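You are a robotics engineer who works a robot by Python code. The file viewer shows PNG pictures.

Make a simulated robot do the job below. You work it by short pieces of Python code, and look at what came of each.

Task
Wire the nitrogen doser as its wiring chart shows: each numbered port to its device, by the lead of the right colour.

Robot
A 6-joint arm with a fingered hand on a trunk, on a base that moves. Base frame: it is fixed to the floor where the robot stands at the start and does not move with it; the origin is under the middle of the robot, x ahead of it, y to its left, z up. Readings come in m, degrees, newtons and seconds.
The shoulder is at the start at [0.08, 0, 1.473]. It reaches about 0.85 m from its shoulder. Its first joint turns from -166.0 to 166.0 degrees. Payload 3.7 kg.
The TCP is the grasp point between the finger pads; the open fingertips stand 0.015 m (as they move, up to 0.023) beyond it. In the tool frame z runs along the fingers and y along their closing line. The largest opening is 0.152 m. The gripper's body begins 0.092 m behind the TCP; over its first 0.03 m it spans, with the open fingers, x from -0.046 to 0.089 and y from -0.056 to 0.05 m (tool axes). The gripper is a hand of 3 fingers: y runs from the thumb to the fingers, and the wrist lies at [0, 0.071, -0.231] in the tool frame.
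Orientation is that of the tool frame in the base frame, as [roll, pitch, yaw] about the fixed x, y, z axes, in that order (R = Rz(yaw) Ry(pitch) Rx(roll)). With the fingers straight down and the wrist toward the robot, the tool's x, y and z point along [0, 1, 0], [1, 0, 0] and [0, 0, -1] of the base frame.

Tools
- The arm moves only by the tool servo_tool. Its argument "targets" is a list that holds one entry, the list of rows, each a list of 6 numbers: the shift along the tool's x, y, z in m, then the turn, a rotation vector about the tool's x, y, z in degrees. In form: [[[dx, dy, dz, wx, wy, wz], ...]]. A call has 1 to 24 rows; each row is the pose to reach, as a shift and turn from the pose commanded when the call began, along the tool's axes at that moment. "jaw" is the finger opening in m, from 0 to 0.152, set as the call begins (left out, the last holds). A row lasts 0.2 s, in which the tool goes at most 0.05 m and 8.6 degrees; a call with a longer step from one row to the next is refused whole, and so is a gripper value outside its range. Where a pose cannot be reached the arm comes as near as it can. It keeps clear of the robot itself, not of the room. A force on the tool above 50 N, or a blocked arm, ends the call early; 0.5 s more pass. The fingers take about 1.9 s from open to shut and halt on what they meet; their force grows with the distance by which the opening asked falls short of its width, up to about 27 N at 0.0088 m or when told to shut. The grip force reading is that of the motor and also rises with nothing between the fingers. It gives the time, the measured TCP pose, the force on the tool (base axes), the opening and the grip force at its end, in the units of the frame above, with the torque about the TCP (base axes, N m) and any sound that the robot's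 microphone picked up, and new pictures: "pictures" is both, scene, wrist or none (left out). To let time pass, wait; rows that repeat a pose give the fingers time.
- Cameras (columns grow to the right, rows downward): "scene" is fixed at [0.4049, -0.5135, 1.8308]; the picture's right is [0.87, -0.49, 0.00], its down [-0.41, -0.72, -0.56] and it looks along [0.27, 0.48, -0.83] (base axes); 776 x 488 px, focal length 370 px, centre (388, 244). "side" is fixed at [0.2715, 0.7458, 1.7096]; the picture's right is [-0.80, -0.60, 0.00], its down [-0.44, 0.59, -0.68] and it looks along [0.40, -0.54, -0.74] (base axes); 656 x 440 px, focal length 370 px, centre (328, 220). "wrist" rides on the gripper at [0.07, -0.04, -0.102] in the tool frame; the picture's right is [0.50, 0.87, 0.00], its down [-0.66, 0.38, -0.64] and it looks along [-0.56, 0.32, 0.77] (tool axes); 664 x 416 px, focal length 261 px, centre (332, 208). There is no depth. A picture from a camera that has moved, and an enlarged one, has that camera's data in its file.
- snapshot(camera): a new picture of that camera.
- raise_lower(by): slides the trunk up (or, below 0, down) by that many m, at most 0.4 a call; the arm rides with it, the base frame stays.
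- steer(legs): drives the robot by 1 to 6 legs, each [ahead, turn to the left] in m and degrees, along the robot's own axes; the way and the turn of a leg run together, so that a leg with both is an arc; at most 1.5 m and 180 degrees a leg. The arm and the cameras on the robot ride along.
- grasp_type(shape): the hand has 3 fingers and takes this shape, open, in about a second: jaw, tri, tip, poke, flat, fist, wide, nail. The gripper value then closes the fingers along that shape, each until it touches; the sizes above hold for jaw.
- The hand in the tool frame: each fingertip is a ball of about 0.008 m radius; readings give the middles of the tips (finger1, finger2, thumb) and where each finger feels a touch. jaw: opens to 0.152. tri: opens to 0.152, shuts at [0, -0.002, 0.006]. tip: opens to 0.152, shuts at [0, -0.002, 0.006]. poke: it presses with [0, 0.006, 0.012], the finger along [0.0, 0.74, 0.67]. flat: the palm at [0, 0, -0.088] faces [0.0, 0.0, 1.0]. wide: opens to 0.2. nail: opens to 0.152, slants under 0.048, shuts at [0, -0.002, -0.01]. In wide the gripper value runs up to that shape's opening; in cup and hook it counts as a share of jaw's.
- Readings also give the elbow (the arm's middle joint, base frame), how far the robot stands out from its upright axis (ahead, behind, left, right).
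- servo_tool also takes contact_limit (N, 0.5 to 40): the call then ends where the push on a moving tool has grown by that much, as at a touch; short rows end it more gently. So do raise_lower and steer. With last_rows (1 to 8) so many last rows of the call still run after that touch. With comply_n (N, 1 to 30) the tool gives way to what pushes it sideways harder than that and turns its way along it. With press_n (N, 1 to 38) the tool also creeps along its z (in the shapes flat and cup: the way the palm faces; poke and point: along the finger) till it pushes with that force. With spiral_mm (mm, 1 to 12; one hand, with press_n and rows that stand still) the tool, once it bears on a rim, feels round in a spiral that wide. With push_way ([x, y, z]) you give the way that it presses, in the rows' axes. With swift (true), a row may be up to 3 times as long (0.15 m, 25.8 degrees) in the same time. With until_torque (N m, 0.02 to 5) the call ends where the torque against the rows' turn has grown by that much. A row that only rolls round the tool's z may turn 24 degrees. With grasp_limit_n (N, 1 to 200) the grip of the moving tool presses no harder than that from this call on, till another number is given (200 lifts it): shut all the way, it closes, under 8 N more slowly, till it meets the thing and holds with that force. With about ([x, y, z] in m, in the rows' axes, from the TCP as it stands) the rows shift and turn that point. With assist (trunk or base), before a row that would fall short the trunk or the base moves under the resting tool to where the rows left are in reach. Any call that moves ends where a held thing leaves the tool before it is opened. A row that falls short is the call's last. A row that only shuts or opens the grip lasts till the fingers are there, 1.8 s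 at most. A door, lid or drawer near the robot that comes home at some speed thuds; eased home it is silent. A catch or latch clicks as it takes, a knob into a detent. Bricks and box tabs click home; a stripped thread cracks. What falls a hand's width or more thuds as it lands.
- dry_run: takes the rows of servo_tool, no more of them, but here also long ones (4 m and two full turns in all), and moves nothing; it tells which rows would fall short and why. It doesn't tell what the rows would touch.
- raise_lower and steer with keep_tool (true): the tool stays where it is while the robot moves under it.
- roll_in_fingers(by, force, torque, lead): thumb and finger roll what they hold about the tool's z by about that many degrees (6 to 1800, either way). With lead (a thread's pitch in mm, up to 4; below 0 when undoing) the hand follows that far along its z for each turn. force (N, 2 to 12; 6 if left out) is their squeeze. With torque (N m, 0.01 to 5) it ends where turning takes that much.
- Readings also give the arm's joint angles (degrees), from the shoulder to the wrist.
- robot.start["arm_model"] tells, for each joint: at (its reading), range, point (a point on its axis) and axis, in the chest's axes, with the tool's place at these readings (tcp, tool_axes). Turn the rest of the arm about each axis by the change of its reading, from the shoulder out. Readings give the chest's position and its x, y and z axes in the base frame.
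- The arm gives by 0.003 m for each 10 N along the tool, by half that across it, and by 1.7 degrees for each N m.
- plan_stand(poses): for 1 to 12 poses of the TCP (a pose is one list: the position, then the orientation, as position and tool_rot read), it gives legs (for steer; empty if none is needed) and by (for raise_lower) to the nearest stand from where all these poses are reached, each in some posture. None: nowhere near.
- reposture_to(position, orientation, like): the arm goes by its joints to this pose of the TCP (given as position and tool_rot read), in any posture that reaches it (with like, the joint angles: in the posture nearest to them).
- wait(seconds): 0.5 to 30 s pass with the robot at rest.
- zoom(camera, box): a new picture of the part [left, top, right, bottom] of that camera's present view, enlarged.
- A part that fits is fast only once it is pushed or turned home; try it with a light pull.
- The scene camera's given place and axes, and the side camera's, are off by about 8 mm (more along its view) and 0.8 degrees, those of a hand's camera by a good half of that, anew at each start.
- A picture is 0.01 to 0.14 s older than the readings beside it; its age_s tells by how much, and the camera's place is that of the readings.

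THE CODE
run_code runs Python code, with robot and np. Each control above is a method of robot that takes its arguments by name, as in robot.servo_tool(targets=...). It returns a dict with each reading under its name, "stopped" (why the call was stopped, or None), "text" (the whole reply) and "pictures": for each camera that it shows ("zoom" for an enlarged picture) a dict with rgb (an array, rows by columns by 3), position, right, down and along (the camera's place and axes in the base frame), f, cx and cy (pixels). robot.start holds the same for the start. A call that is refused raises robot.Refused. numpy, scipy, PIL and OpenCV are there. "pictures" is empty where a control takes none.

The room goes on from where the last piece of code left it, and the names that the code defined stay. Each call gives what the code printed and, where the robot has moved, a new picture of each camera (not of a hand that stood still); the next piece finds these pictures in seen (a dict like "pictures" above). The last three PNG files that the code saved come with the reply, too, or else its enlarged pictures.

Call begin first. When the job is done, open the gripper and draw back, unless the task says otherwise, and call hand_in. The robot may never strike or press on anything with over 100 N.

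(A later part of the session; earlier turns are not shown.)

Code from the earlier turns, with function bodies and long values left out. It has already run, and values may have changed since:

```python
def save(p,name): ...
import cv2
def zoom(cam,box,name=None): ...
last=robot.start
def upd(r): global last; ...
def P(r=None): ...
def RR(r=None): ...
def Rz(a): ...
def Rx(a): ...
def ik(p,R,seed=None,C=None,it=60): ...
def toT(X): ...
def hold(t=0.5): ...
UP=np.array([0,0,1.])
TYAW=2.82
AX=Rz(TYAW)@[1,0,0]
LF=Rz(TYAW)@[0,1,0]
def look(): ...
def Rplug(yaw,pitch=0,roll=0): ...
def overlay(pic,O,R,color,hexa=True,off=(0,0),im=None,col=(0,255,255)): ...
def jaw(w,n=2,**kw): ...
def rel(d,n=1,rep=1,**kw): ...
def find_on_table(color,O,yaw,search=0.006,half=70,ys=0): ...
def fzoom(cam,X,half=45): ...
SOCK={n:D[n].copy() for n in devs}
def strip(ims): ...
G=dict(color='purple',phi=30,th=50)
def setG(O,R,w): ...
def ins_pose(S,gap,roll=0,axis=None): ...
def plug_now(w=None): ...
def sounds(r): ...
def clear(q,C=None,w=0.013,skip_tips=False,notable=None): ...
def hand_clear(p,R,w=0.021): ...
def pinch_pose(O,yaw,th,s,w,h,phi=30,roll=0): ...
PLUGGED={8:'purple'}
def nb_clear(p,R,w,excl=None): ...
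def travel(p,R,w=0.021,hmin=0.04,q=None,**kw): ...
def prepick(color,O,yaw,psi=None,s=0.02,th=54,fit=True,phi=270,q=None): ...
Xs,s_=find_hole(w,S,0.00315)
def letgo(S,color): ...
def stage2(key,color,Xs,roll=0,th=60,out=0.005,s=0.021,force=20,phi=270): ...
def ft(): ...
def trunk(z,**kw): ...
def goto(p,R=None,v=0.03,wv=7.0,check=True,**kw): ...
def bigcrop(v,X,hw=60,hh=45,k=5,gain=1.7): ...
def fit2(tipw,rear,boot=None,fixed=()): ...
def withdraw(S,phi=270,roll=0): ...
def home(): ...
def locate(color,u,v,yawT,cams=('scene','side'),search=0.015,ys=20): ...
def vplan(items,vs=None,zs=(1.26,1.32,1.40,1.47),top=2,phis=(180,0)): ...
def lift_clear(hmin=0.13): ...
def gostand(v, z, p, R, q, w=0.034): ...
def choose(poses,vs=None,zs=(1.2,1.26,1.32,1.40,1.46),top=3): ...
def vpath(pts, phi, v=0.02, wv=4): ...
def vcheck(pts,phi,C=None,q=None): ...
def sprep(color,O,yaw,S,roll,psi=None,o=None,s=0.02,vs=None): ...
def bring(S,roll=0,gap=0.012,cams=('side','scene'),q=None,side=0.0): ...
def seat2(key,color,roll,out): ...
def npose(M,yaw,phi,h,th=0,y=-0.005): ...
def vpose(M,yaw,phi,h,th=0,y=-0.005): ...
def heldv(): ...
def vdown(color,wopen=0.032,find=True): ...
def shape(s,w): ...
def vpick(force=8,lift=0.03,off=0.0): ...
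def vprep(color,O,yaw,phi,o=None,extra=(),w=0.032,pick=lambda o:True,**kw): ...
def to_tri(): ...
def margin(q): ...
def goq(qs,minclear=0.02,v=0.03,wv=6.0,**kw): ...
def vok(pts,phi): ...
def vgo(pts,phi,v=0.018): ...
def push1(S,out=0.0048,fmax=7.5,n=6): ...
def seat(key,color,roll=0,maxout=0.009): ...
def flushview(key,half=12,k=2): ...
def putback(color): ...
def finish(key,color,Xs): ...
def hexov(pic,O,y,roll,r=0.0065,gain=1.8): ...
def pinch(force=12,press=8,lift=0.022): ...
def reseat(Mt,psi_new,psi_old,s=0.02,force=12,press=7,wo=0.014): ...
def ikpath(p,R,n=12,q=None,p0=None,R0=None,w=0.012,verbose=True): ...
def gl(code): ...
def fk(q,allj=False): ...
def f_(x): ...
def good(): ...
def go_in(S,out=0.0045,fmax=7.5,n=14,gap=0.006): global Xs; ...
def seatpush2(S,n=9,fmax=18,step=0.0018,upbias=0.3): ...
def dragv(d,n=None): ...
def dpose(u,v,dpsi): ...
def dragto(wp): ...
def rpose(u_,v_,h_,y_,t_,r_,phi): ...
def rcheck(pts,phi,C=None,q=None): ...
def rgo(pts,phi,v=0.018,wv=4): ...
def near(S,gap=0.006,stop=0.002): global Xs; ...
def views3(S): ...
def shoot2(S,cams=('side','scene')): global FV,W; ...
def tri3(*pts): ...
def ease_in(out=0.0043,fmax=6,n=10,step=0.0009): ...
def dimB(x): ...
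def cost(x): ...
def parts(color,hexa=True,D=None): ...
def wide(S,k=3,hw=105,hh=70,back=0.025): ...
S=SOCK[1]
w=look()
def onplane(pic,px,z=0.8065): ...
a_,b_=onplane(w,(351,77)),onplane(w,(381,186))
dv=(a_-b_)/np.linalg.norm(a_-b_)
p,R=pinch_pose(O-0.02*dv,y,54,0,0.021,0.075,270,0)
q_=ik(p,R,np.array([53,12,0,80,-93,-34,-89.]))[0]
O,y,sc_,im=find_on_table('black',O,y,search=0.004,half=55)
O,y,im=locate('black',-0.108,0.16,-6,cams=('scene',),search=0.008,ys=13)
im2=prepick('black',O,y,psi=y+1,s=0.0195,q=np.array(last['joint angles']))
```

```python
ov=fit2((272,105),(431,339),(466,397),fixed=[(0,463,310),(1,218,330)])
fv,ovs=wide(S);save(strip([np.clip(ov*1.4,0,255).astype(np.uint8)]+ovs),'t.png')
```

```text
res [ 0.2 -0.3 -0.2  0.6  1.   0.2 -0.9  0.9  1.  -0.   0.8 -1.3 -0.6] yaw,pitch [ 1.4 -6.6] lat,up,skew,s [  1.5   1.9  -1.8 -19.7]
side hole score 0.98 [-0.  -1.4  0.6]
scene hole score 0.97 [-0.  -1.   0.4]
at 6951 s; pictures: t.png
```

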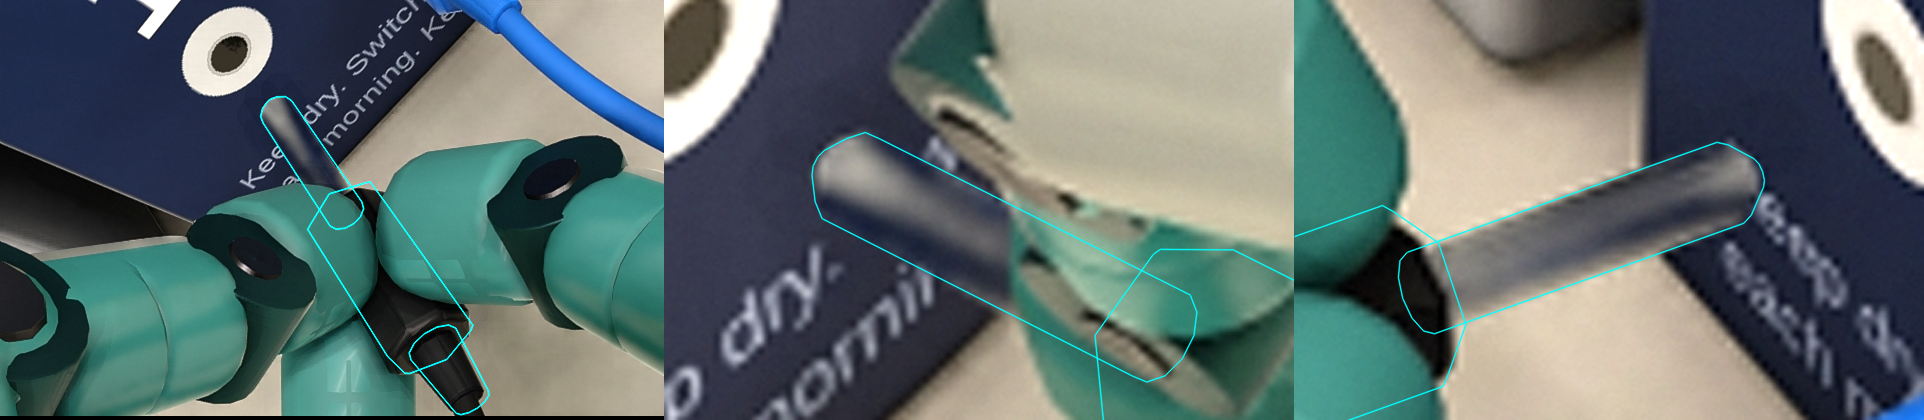

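```python
near(S,stop=0.004);shoot2(S);print(nb_clear(*ins_pose(Xs,-0.019,-18),0.012),hand_clear(*ins_pose(Xs,-0.019,-18),0.012))
```

```text
grip w 0.0094 gf 11.9 sep 24.1 touch [1, 1, 1] F [0.4, -0.2, 0.3] 
aim: hole score 0.96 seen-nominal [-0.  -0.9  0.1] gap 5.6 err(l,up) [0.67 1.34] axis [ 2.6 -0. ]
aim: hole score 0.96 seen-nominal [-0.  -1.2  0.1] gap 6.6 err(l,up) [0.12 0.34] axis [ 2.6 -0.1]
grip w 0.0088 gf 12.1 sep 24.1 touch [1, 1, 1] F [0.0, -0.2, 0.6] 
tip-hole (a,l,u) [-3.76 -1.56  1.26]
side hole score 0.98 [-0.  -0.7 -0.2]
scene hole score 0.97 [-0.  -0.5 -0.4]
side hole score 0.98 [-0.  -0.7 -0.2]
scene hole score 0.97 [-0.  -0.5 -0.4]
hole px [[264.0, 99.0], [261.0, 190.0], [374.0, 196.0]]
(3.2, 25.5, 9.4) (0.0115, 'doser', 12)
at 6957 s; pictures: scene, wrist, side, v0.png, v1.png, v2.png
```

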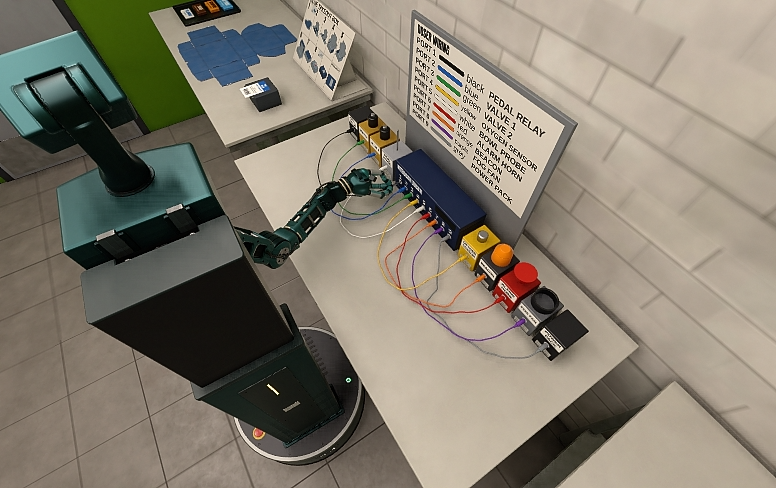

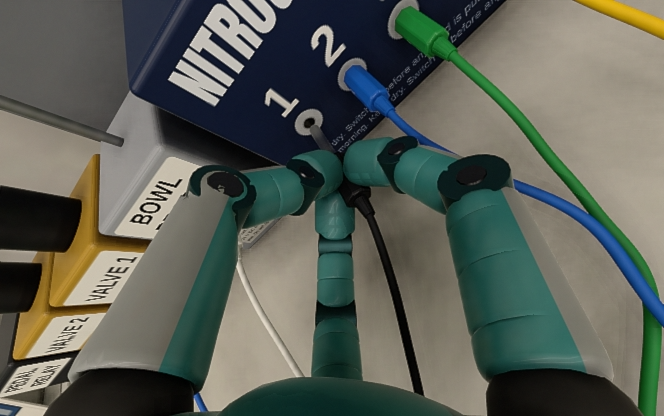

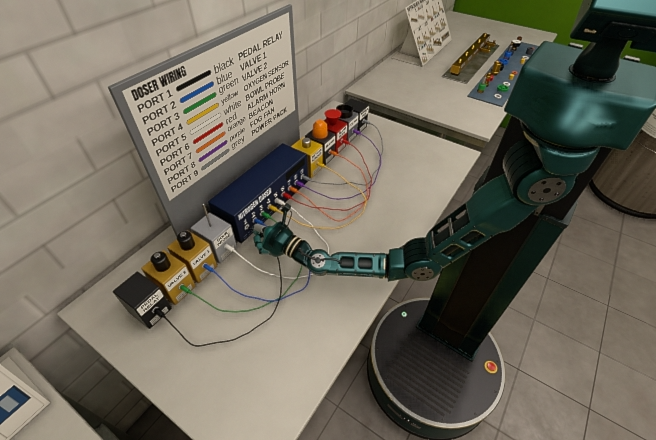

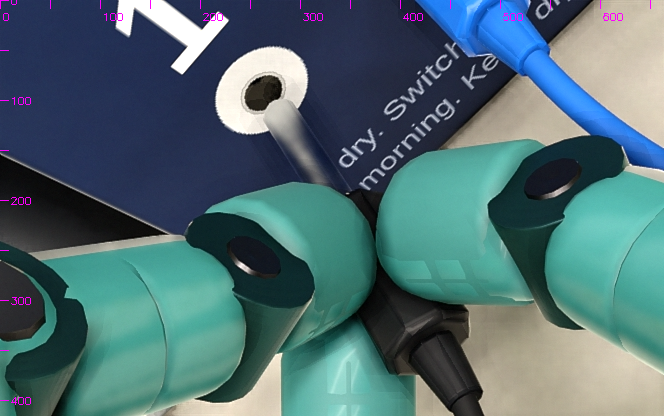

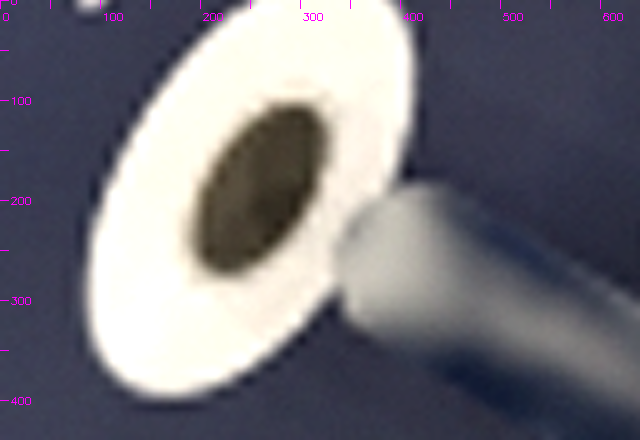

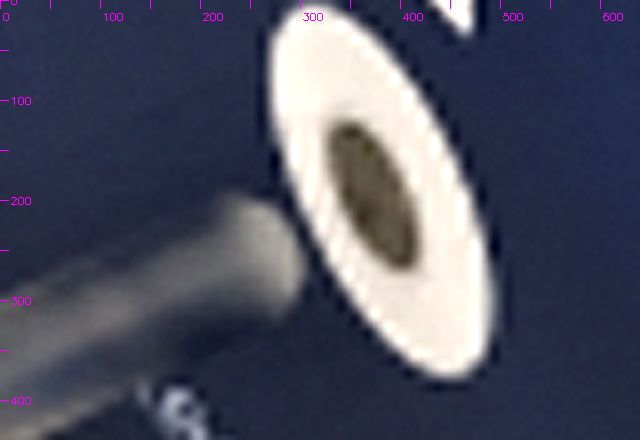

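```python
d=tri3((277,114),(368,237),(286,248))
O_,R_=plug_now();setG(Xs+Rz(TYAW)@d/1000-R_[:,0]*0.030,R_,dict(p=P(),R=RR()))
if np.hypot(d[1],d[2])<1.3:
    rel(-(LF*d[1]+UP*d[2])/1000*0.9+AX*(-d[0]/1000-0.001),n=3,rep=2,contact_limit=3)
    ease_in(out=0.024,fmax=3,n=8)
    if np.array(last['contact_force'])@AX>-2.5: ease_in(out=0.009,fmax=6.5,n=14,step=0.0016)
    save(views3(S),'t.png')
```

```text
tip-hole (a,l,u) [-5.11 -0.48 -0.  ] res [ 0.05 -0.01  0.01  0.02  0.01 -0.07]
front-to-face 30.8 [ 0.4 -0.7 -0.3] 0.0088 24.1 [1, 1, 1] [] 
front-to-face 27.5 [-0.1 -0.1  0.8] 0.0088 24.1 [1, 1, 1] [] 
front-to-face 27.5 [ 0.1 -1.1 -0.4] 0.0088 24.1 [1, 1, 1] [] 
front-to-face 27.1 [ 0.9 -0.  -0.1] 0.0088 24.1 [1, 1, 1] [] 
front-to-face 26.2 [-0.4  0.  -0.4] 0.009 24.7 [1, 1, 1] [] 
front-to-face 23.8 [-0.  -0.3 -0.6] 0.0091 25.7 [1, 1, 1] [] 
front-to-face 24.7 [ 0.2 -0.4 -0.2] 0.009 25.7 [1, 1, 1] [] 
front-to-face 23.1 [-0.4  0.3 -0.6] 0.009 25.2 [1, 1, 1] [] 
front-to-face 20.5 [ 0.2 -0.7  1. ] 0.009 25.2 [1, 1, 1] [] 
front-to-face 19.4 [-2.1 -1.1  0.5] 0.0091 25.2 [1, 1, 1] [] 
front-to-face 19.0 [-3.3  0.7 -0.6] 0.0094 24.5 [1, 1, 1] [] 
front-to-face 16.6 [-3.8  1.1  0.1] 0.0096 24.5 [1, 1, 1] [] 
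front-to-face 15.3 [-1.8 -0.2 -0.8] 0.0091 24.5 [1, 1, 1] [] 
front-to-face 13.8 [-3.2 -0.  -1.2] 0.0091 24.5 [1, 1, 1] [] 
front-to-face 11.7 [-3.7 -0.7 -0.1] 0.0098 24.5 [1, 1, 1] [] 
front-to-face 11.3 [-4.2 -0.8  0.5] 0.0097 24.5 [1, 1, 1] [] 
front-to-face 10.8 [-7.  -0.4  0.6] 0.0098 24.6 [1, 1, 1] [] 
tip-hole (a,l,u) [19.19  0.93  0.5 ]
side hole score 0.48 [-0.   1.5  4.7]
scene hole score 0.71 [-0.   0.3 -0.9]
at 6980 s; pictures: scene, wrist, side, t.png
```

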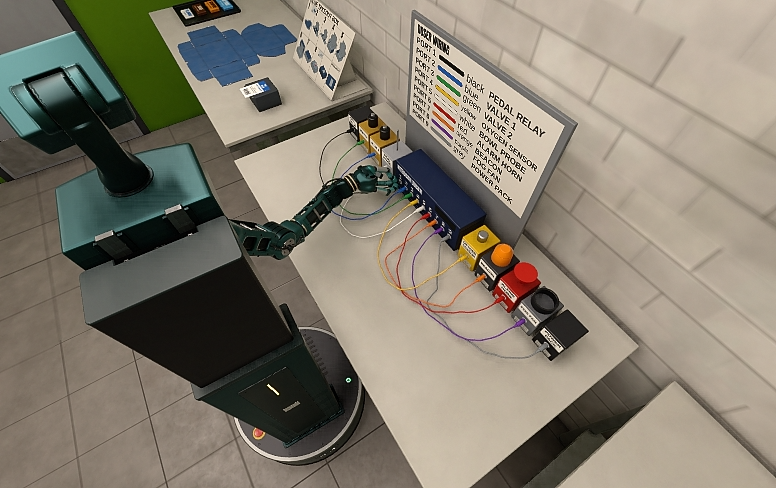

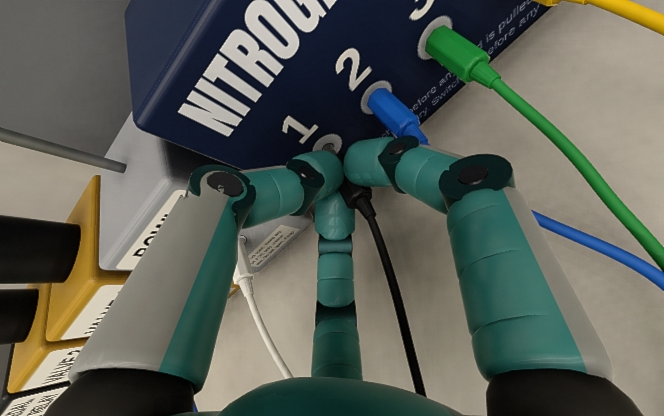

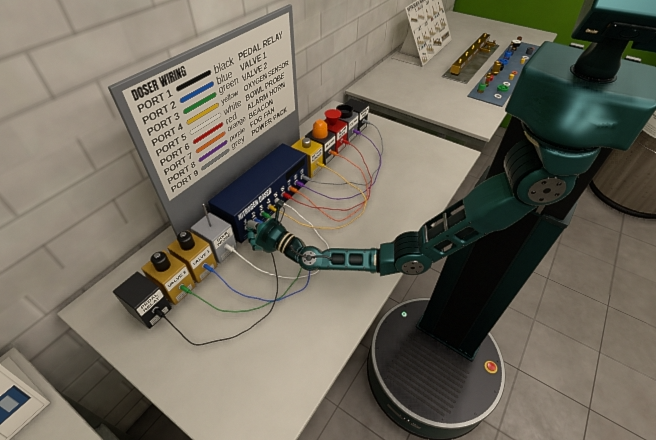

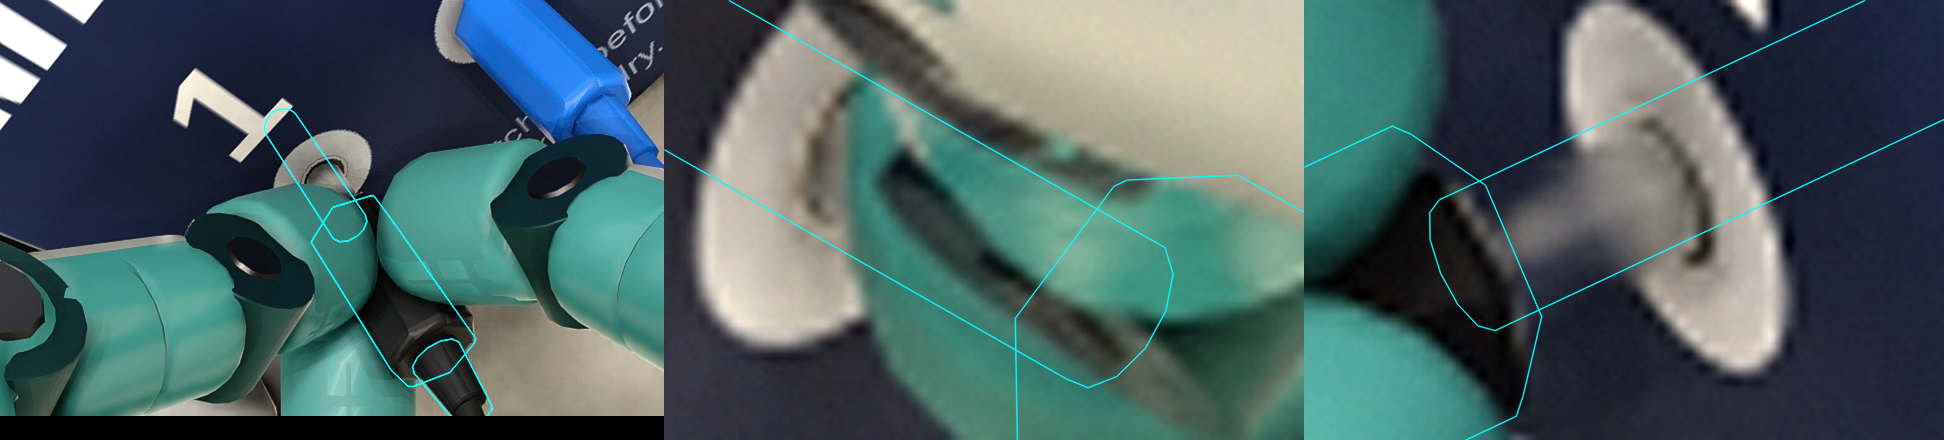

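```python
w=letgo(Xs,'black');save(np.clip(overlay(w,Xs-AX*0.0115,Rplug(TYAW),'black')*1.6,0,255).astype(np.uint8),'v0.png')
X=Xs-AX*0.03;D=Rz(TYAW)@Rx(-37-G['roll'])@Rz(-TYAW);r=goto(X+D@(P()-X),D@RR(),v=0.004,wv=3,contact_limit=3);G['roll']=-37;print(r['stopped'])
ok=stage2(1,'black',Xs,roll=-37,out=0.0115,s=0.022);print(ok)
```

```text
grip w 0.0094 gf 11.9 sep 25.5 touch [1, 1, 1] F [0.9, 0.3, -0.1] 
grip w 0.0139 gf 0.1 sep 29.7 touch [1, 1, 0] F [0.8, 0.2, -0.3] 
grip w 0.014 gf 0.1 sep 29.7 touch [1, 1, 0] F [1.1, 0.5, 0.3] 
grip w 0.0213 gf 0.0 sep 31.5 touch None F [0.0, 0.7, -0.7] 
None
clear (0.0163, 'doser', 12) (3.2, 5.0, 14.2)
grip w 0.0211 gf 0.0 sep 31.5 touch None F [-0.8, -0.3, -0.1] 
grip w 0.0178 gf 8.3 sep 23.5 touch [1, 1, 1] F [0.6, -0.3, 0.4] 
grip w 0.0172 gf 20.2 sep 23.1 touch [1, 1, 1] F [1.2, 1.4, 0.7] 
[[-37.5, -11.8, 4.9], [-38.4, 5.9, -9.9], [-28.5, 7.0, 11.1]]
[-33.9   2.3   2.3] F [-1.7 -0.2 -0.2] w 0.0172 19.8 [1, 1, 1] [] 
[-33.9   2.3   2.4] F [-5.3  0.4 -0.4] w 0.0175 20.3 [1, 1, 1] [] 
[-33.    2.2   3. ] F [-9.8 -1.6  0.4] w 0.0176 19.9 [1, 1, 1] [] 
[-32.8   1.    0.7] F [-10.3  -0.9   2.7] w 0.0176 20.2 [1, 1, 1] [] 
[-32.4   1.1   1. ] F [-13.   -1.4   1.4] w 0.0175 19.5 [1, 1, 1] [] 
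[-31.    2.4   2. ] F [-15.2  -1.1  -0.2] w 0.0178 19.7 [1, 1, 1] [] 
[-27.7   1.8   1.8] F [-13.3  -1.3  -0.1] w 0.0179 19.9 [1, 1, 1] [] 
[-27.    1.    0.9] F [-13.7  -0.4   0.5] w 0.0175 19.9 [1, 1, 1] [] 
[-22.7   0.6   1.5] F [-12.4   0.2   0.5] w 0.0175 19.7 [1, 1, 1] [] 
False
at 7005 s; pictures: scene, wrist, side, v0.png
```

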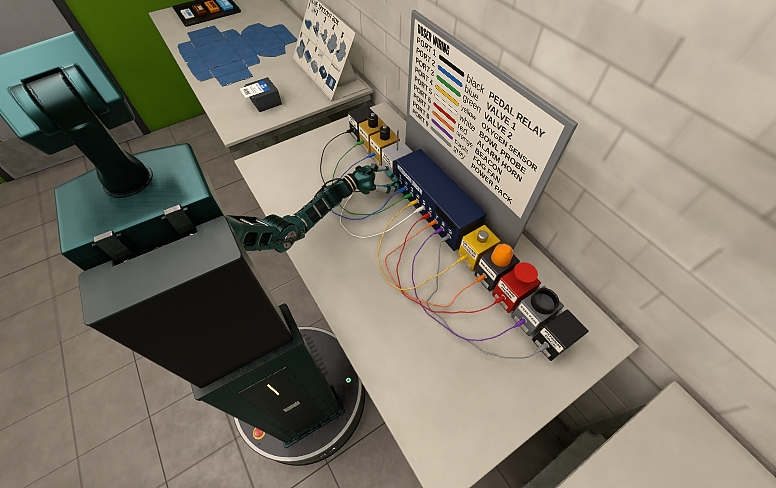

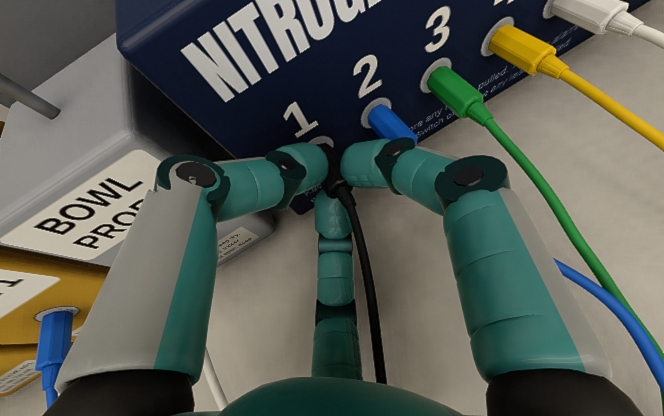

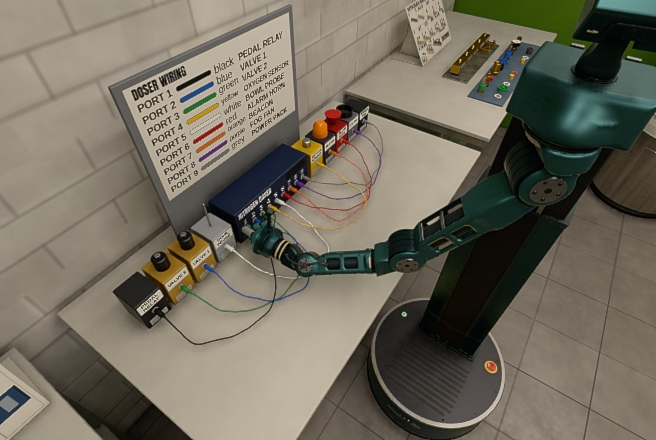

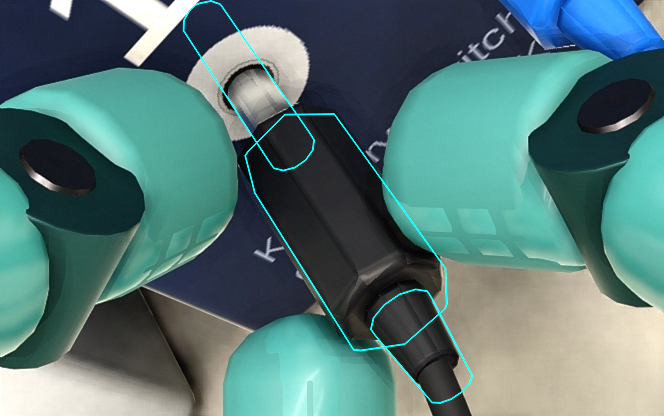

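```python
ok=seatpush2(Xs,n=3,fmax=17,step=0.0015);print(ok)
if ok: save(finish(1,'black',Xs),'v0.png')
```

```text
[-22.7   0.7   2.5] F [-11.5   0.4   0.3] w 0.0177 20.3 [1, 1, 1] ['heard: snap'] 
True
press [-22.4   0.3   0.6] [-6.1 -0.7  1.2] []
pull [-20.8   0.6   0.8] [3.4 0.4 2.6]
grip w 0.0233 gf 0.0 sep 26.0 touch None F [-0.6, -0.3, -0.5]
at 7013 s; pictures: scene, wrist, side, v0.png
```

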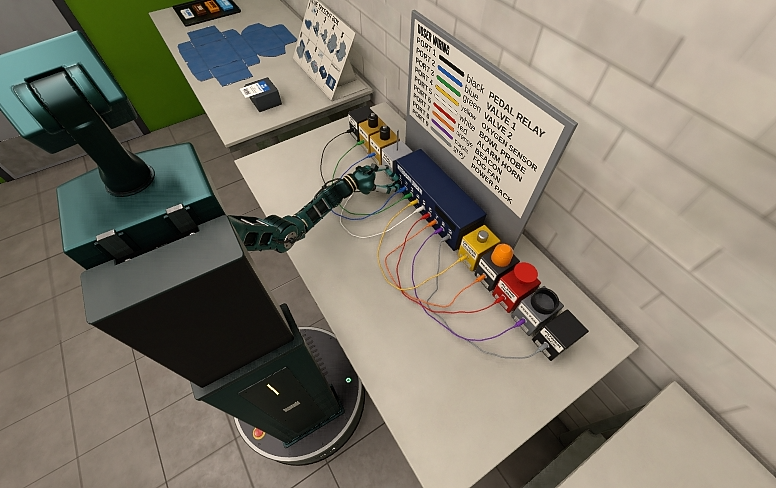

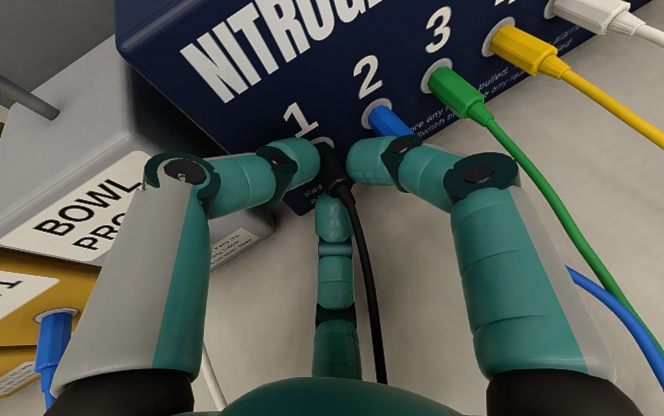

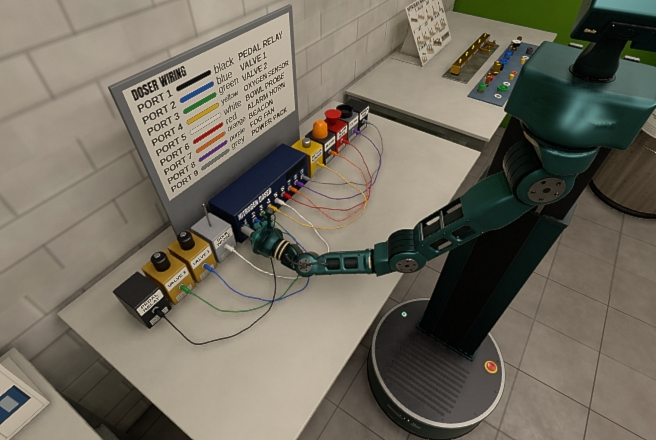

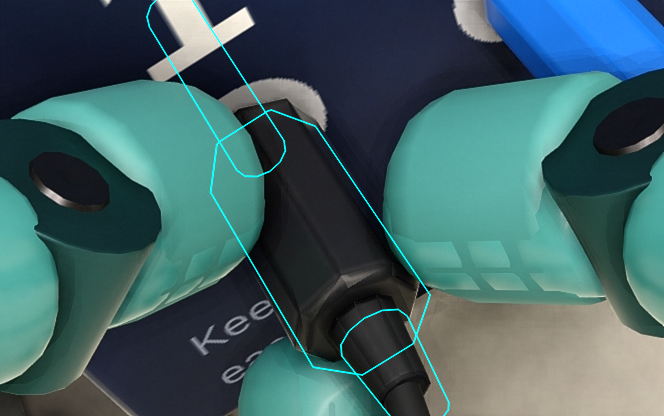

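```python
withdraw(Xs,270,-37); rel(UP*0.06-AX*0.05,n=4); home(); trunk(1.45)
def one(key,cam,half=12):
    v_=bigcrop(fzoom(cam,SOCK[key]-AX*0.015,half),SOCK[key]-AX*0.014,hw=150,hh=100,k=2,gain=1.3);im=overlay(v_,SOCK[key],Rplug(TYAW),PLUGGED[key]);cv2.putText(im,str(key),(5,25),0,0.8,(255,0,255),2);return im
def sheet(keys,cam,name): 
    ims=[one(k_,cam) for k_ in keys];save(np.vstack([np.hstack(ims[i:i+3]) for i in (0,3,6)]),name)
print(PLUGGED,len(PLUGGED));sheet(list(range(1,10)),'scene','p1.png');sheet(list(range(1,10)),'side','p2.png')
```

```text
grip w 0.0283 gf 0.1 sep 36.6 touch None F [-0.4, 0.6, 0.2] 
F [0.5, 1.2, 0.3] None
{8: 'purple', 9: 'grey', 'power': 'grey', 'fan': 'purple', 7: 'orange', 'beacon': 'orange', 6: 'red', 'horn': 'red', 5: 'white', 'probe': 'white', 'oxygen': 'yellow', 4: 'yellow', 3: 'green', 'valve2': 'green', 2: 'blue', 'valve1': 'blue', 'relay': 'black', 1: 'black'} 18
at 7033 s; pictures: scene, wrist, side, p1.png, p2.png
```

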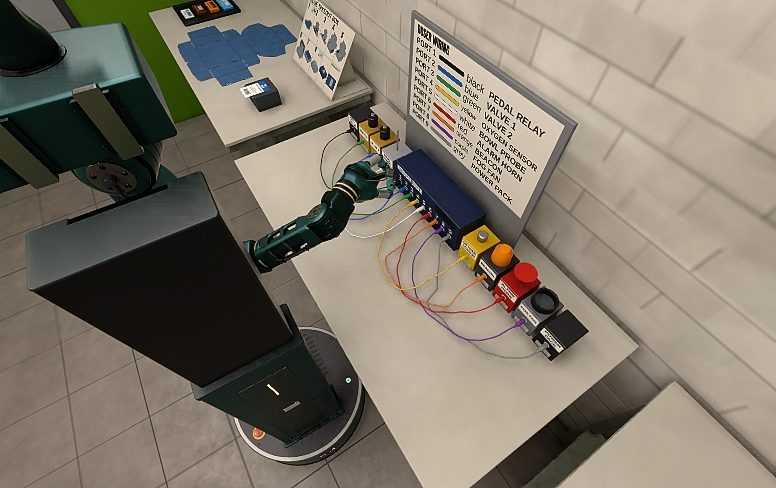

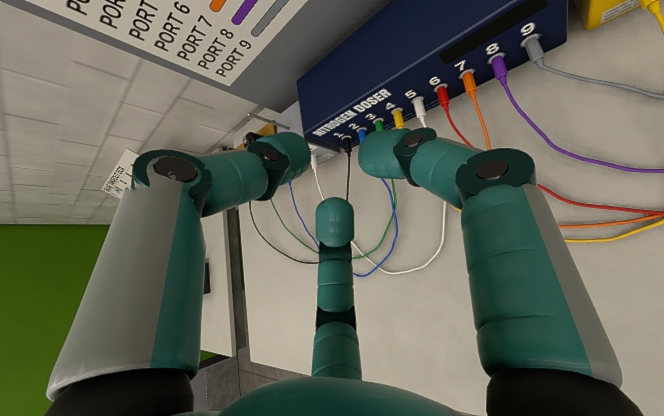

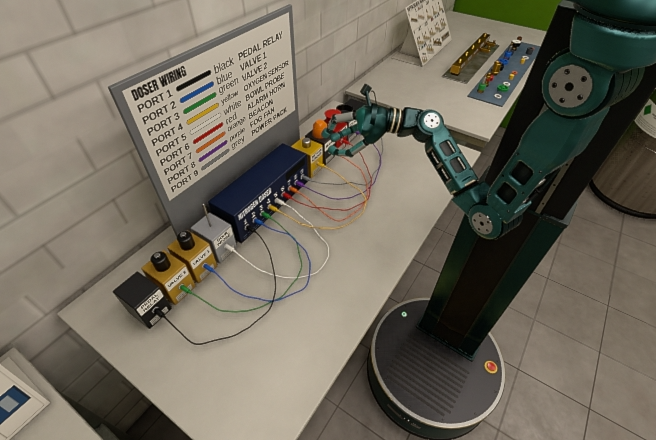

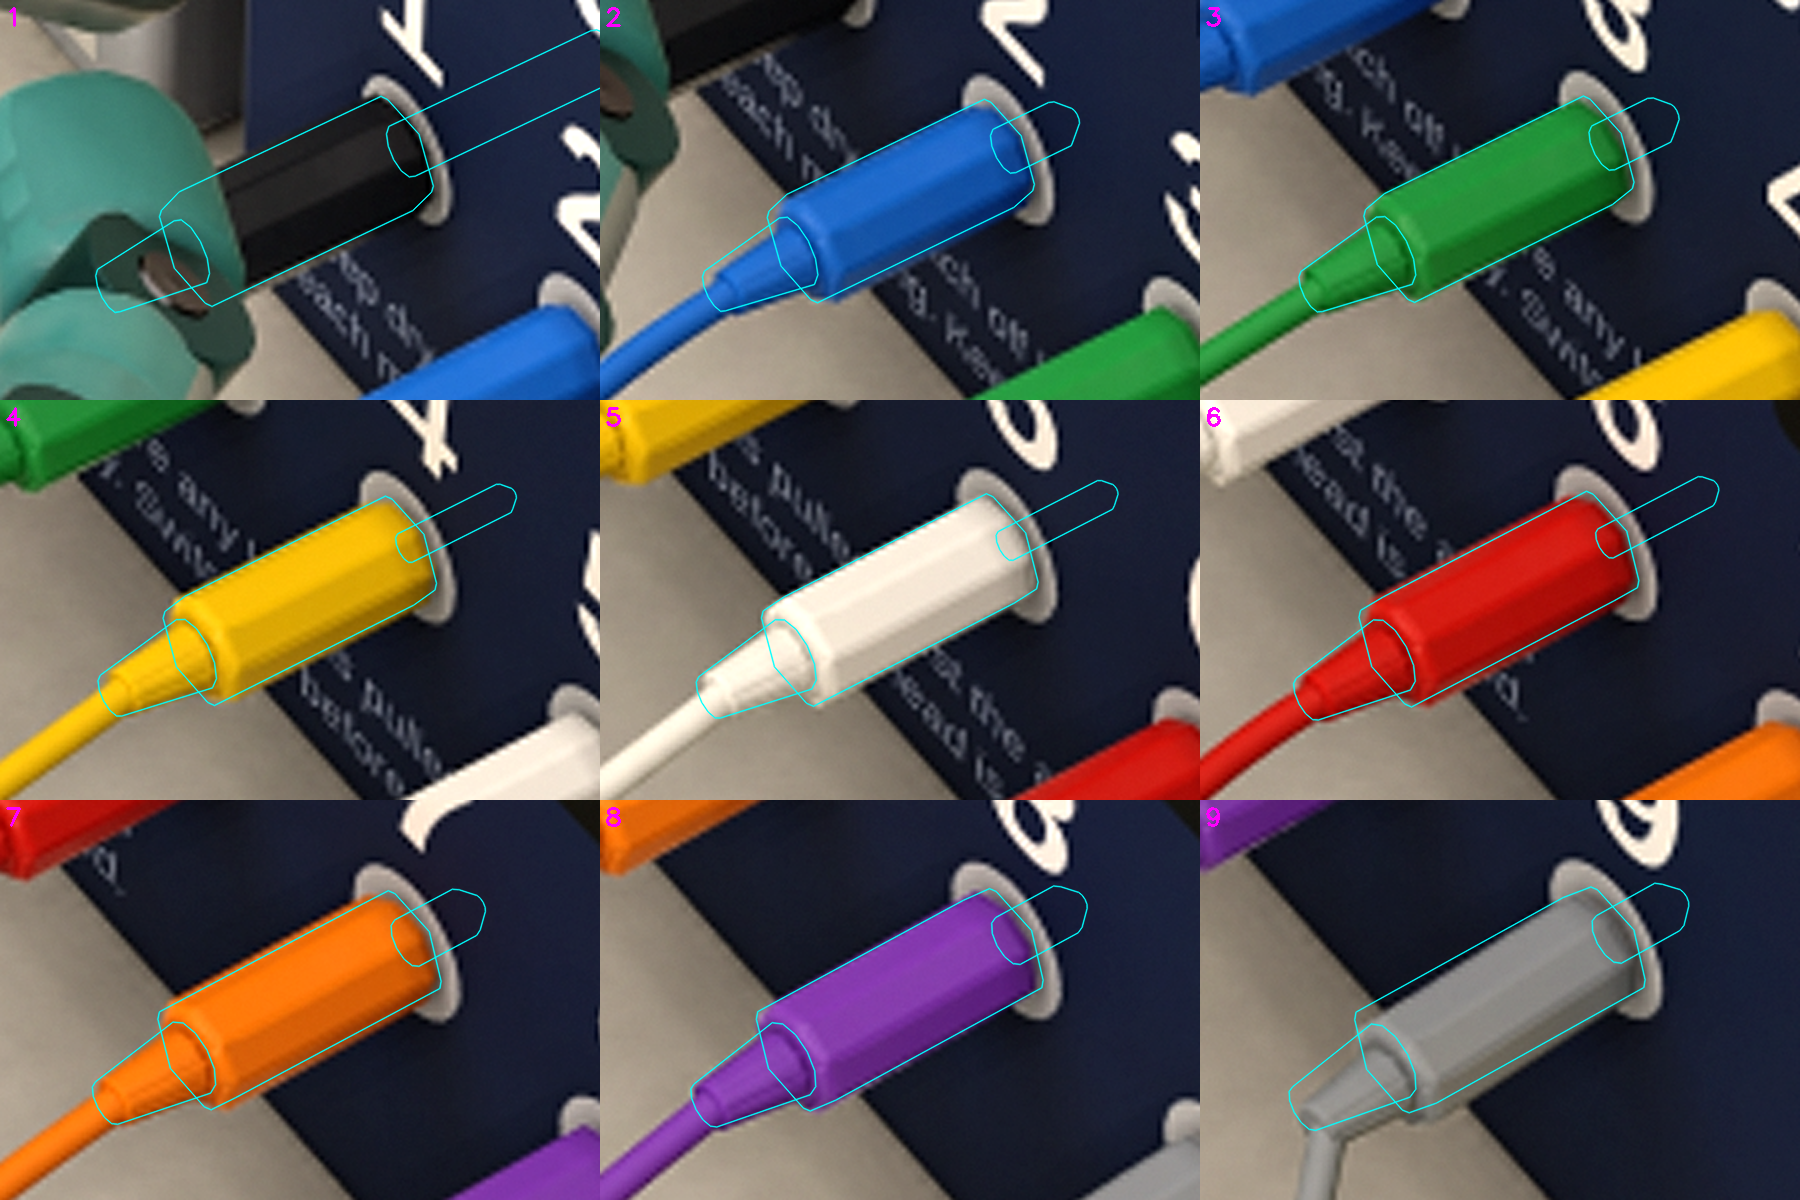

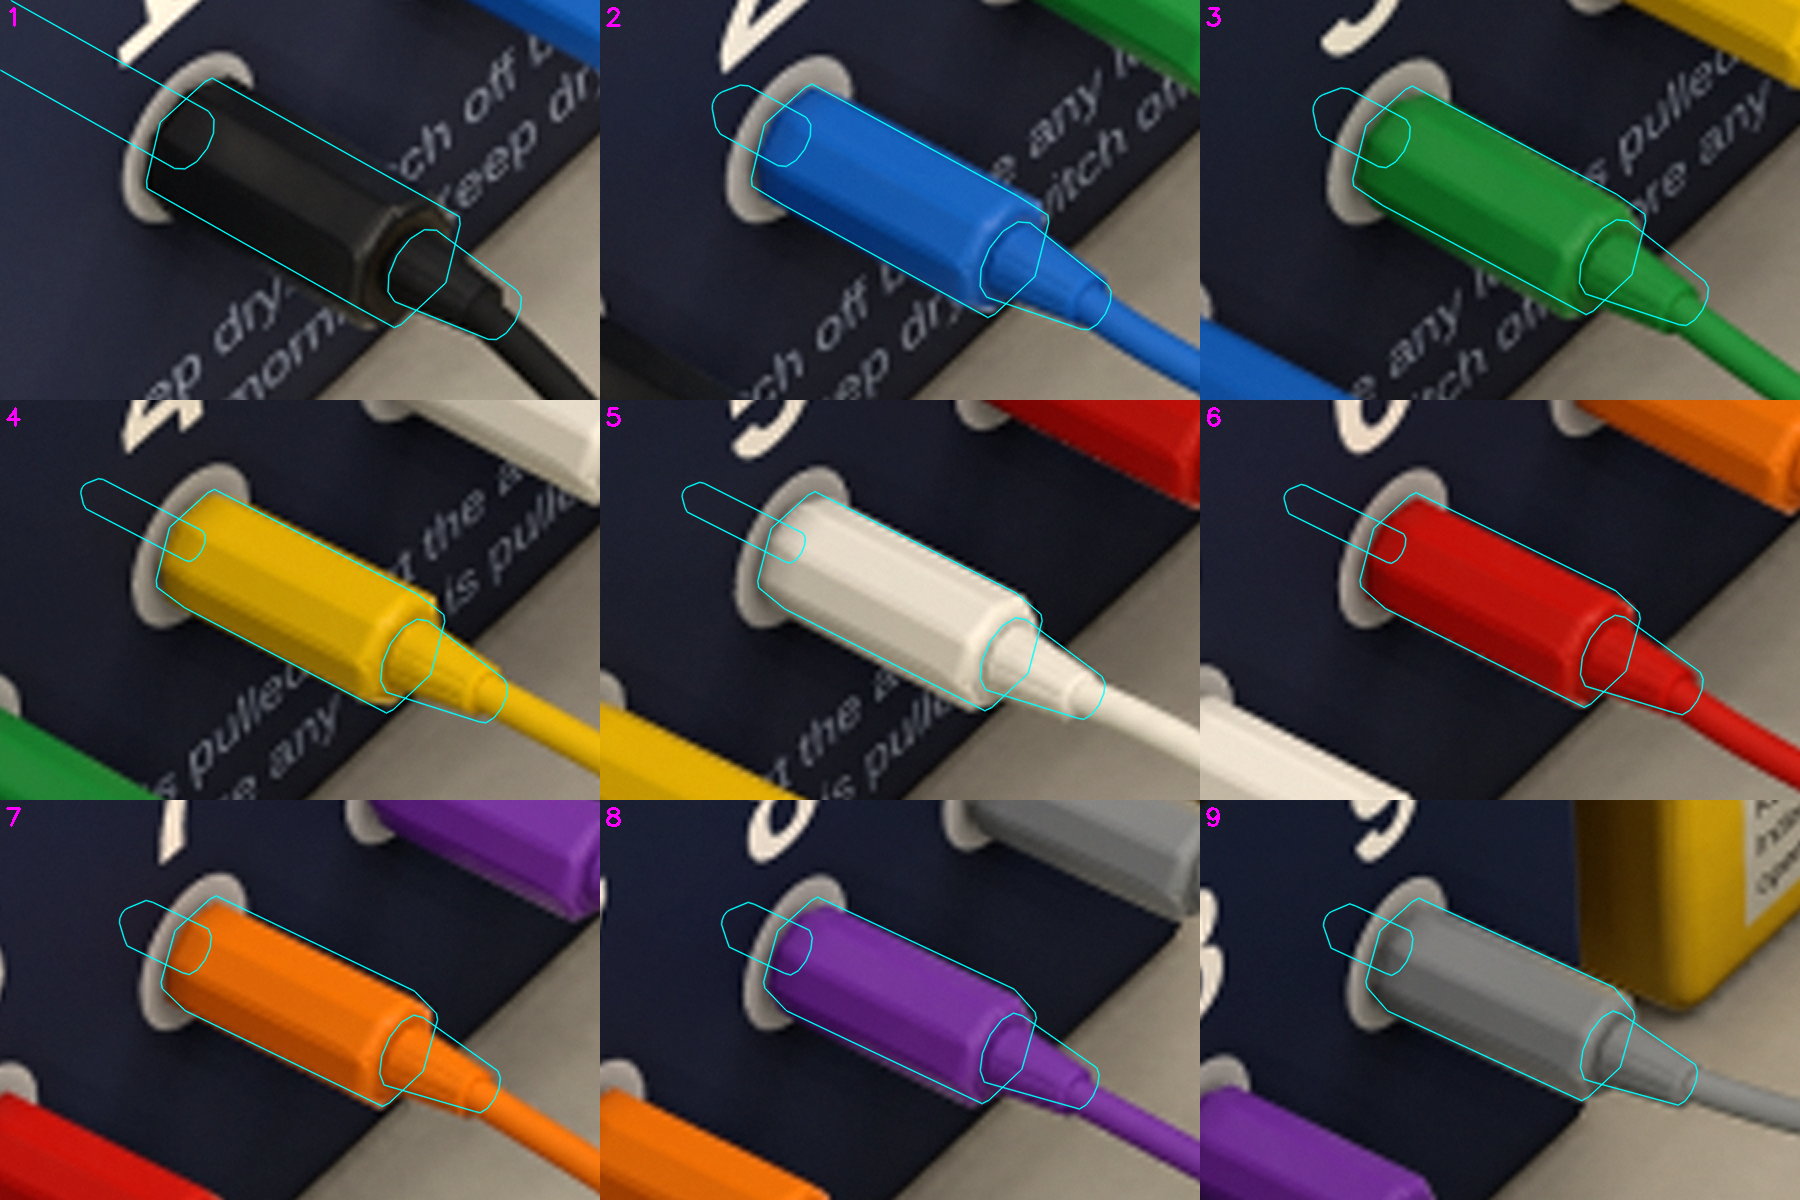

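```python
ks=['relay','valve2','valve1','probe','oxygen','beacon','horn','fan','power']
ims=[one(k_,'side' if i<4 else 'scene') for i,k_ in enumerate(ks)];save(np.vstack([np.hstack(ims[i:i+3]) for i in (0,3,6)]),'p1.png')
save(strip([zoom('side',[105,5,305,205])['rgb'],zoom('side',[100,195,270,345])['rgb']]),'p2.png')
save(strip([zoom('scene',[445,215,535,315])['rgb'],zoom('scene',[490,270,595,375])['rgb']]),'p3.png')
```

```text
at 7033 s; pictures: p1.png, p2.png, p3.png
```

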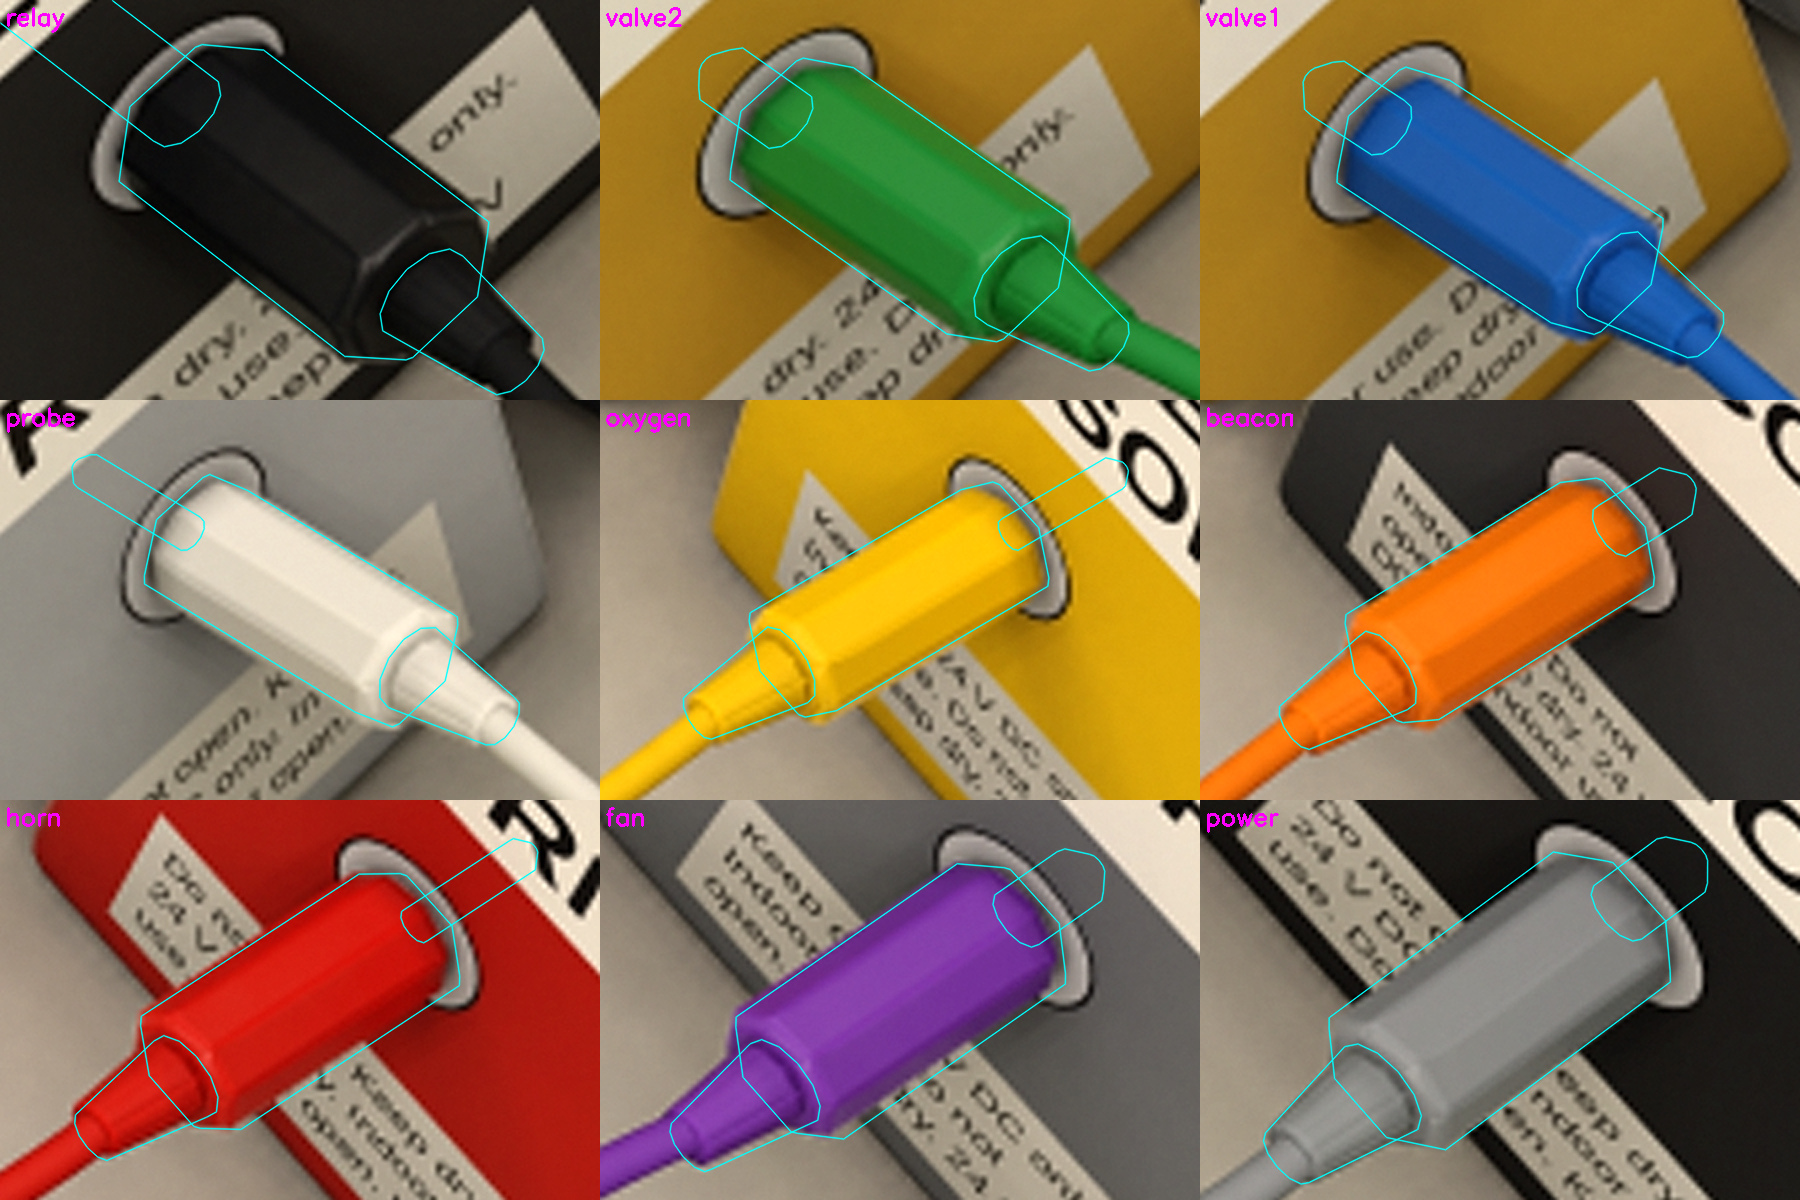

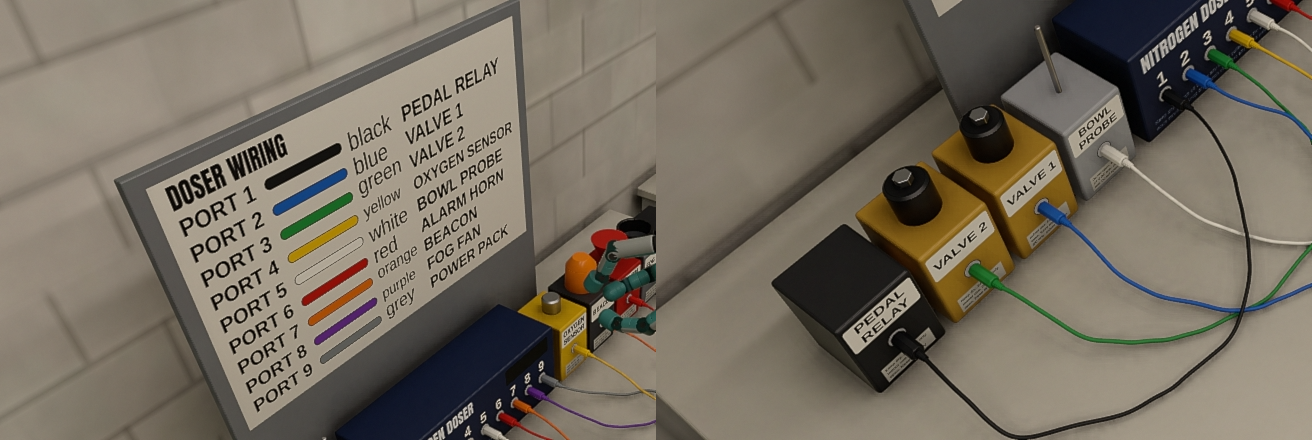

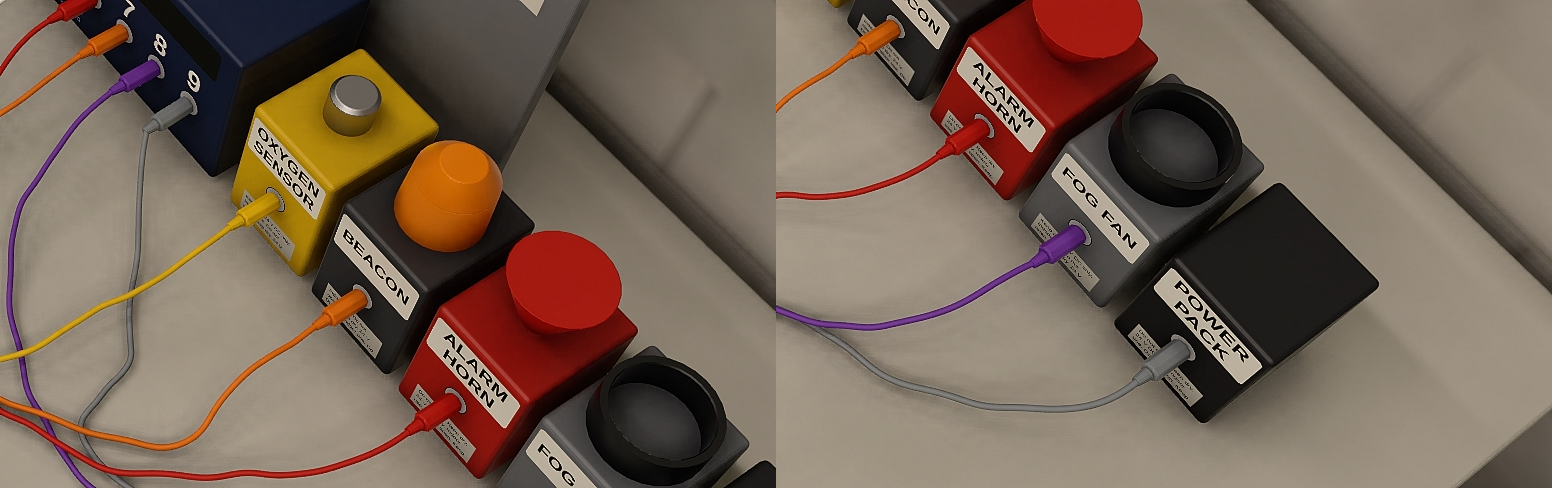

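```python
print(clear(np.array(last['joint angles']),w=0.12),toT(P()))
jaw(0.10,9,grasp_limit_n=200);r=upd(robot.wait(seconds=5));print(r['gripper_width'],r['contact_force'],r.get('touch'),sounds(r))
```

```text
(0.2452, 'doser', 0) [-0.1894 -0.0431  0.3413]
0.0981 [-0.5, 0.1, -0.3] None []
at 7041 s; pictures: scene, wrist, side
```

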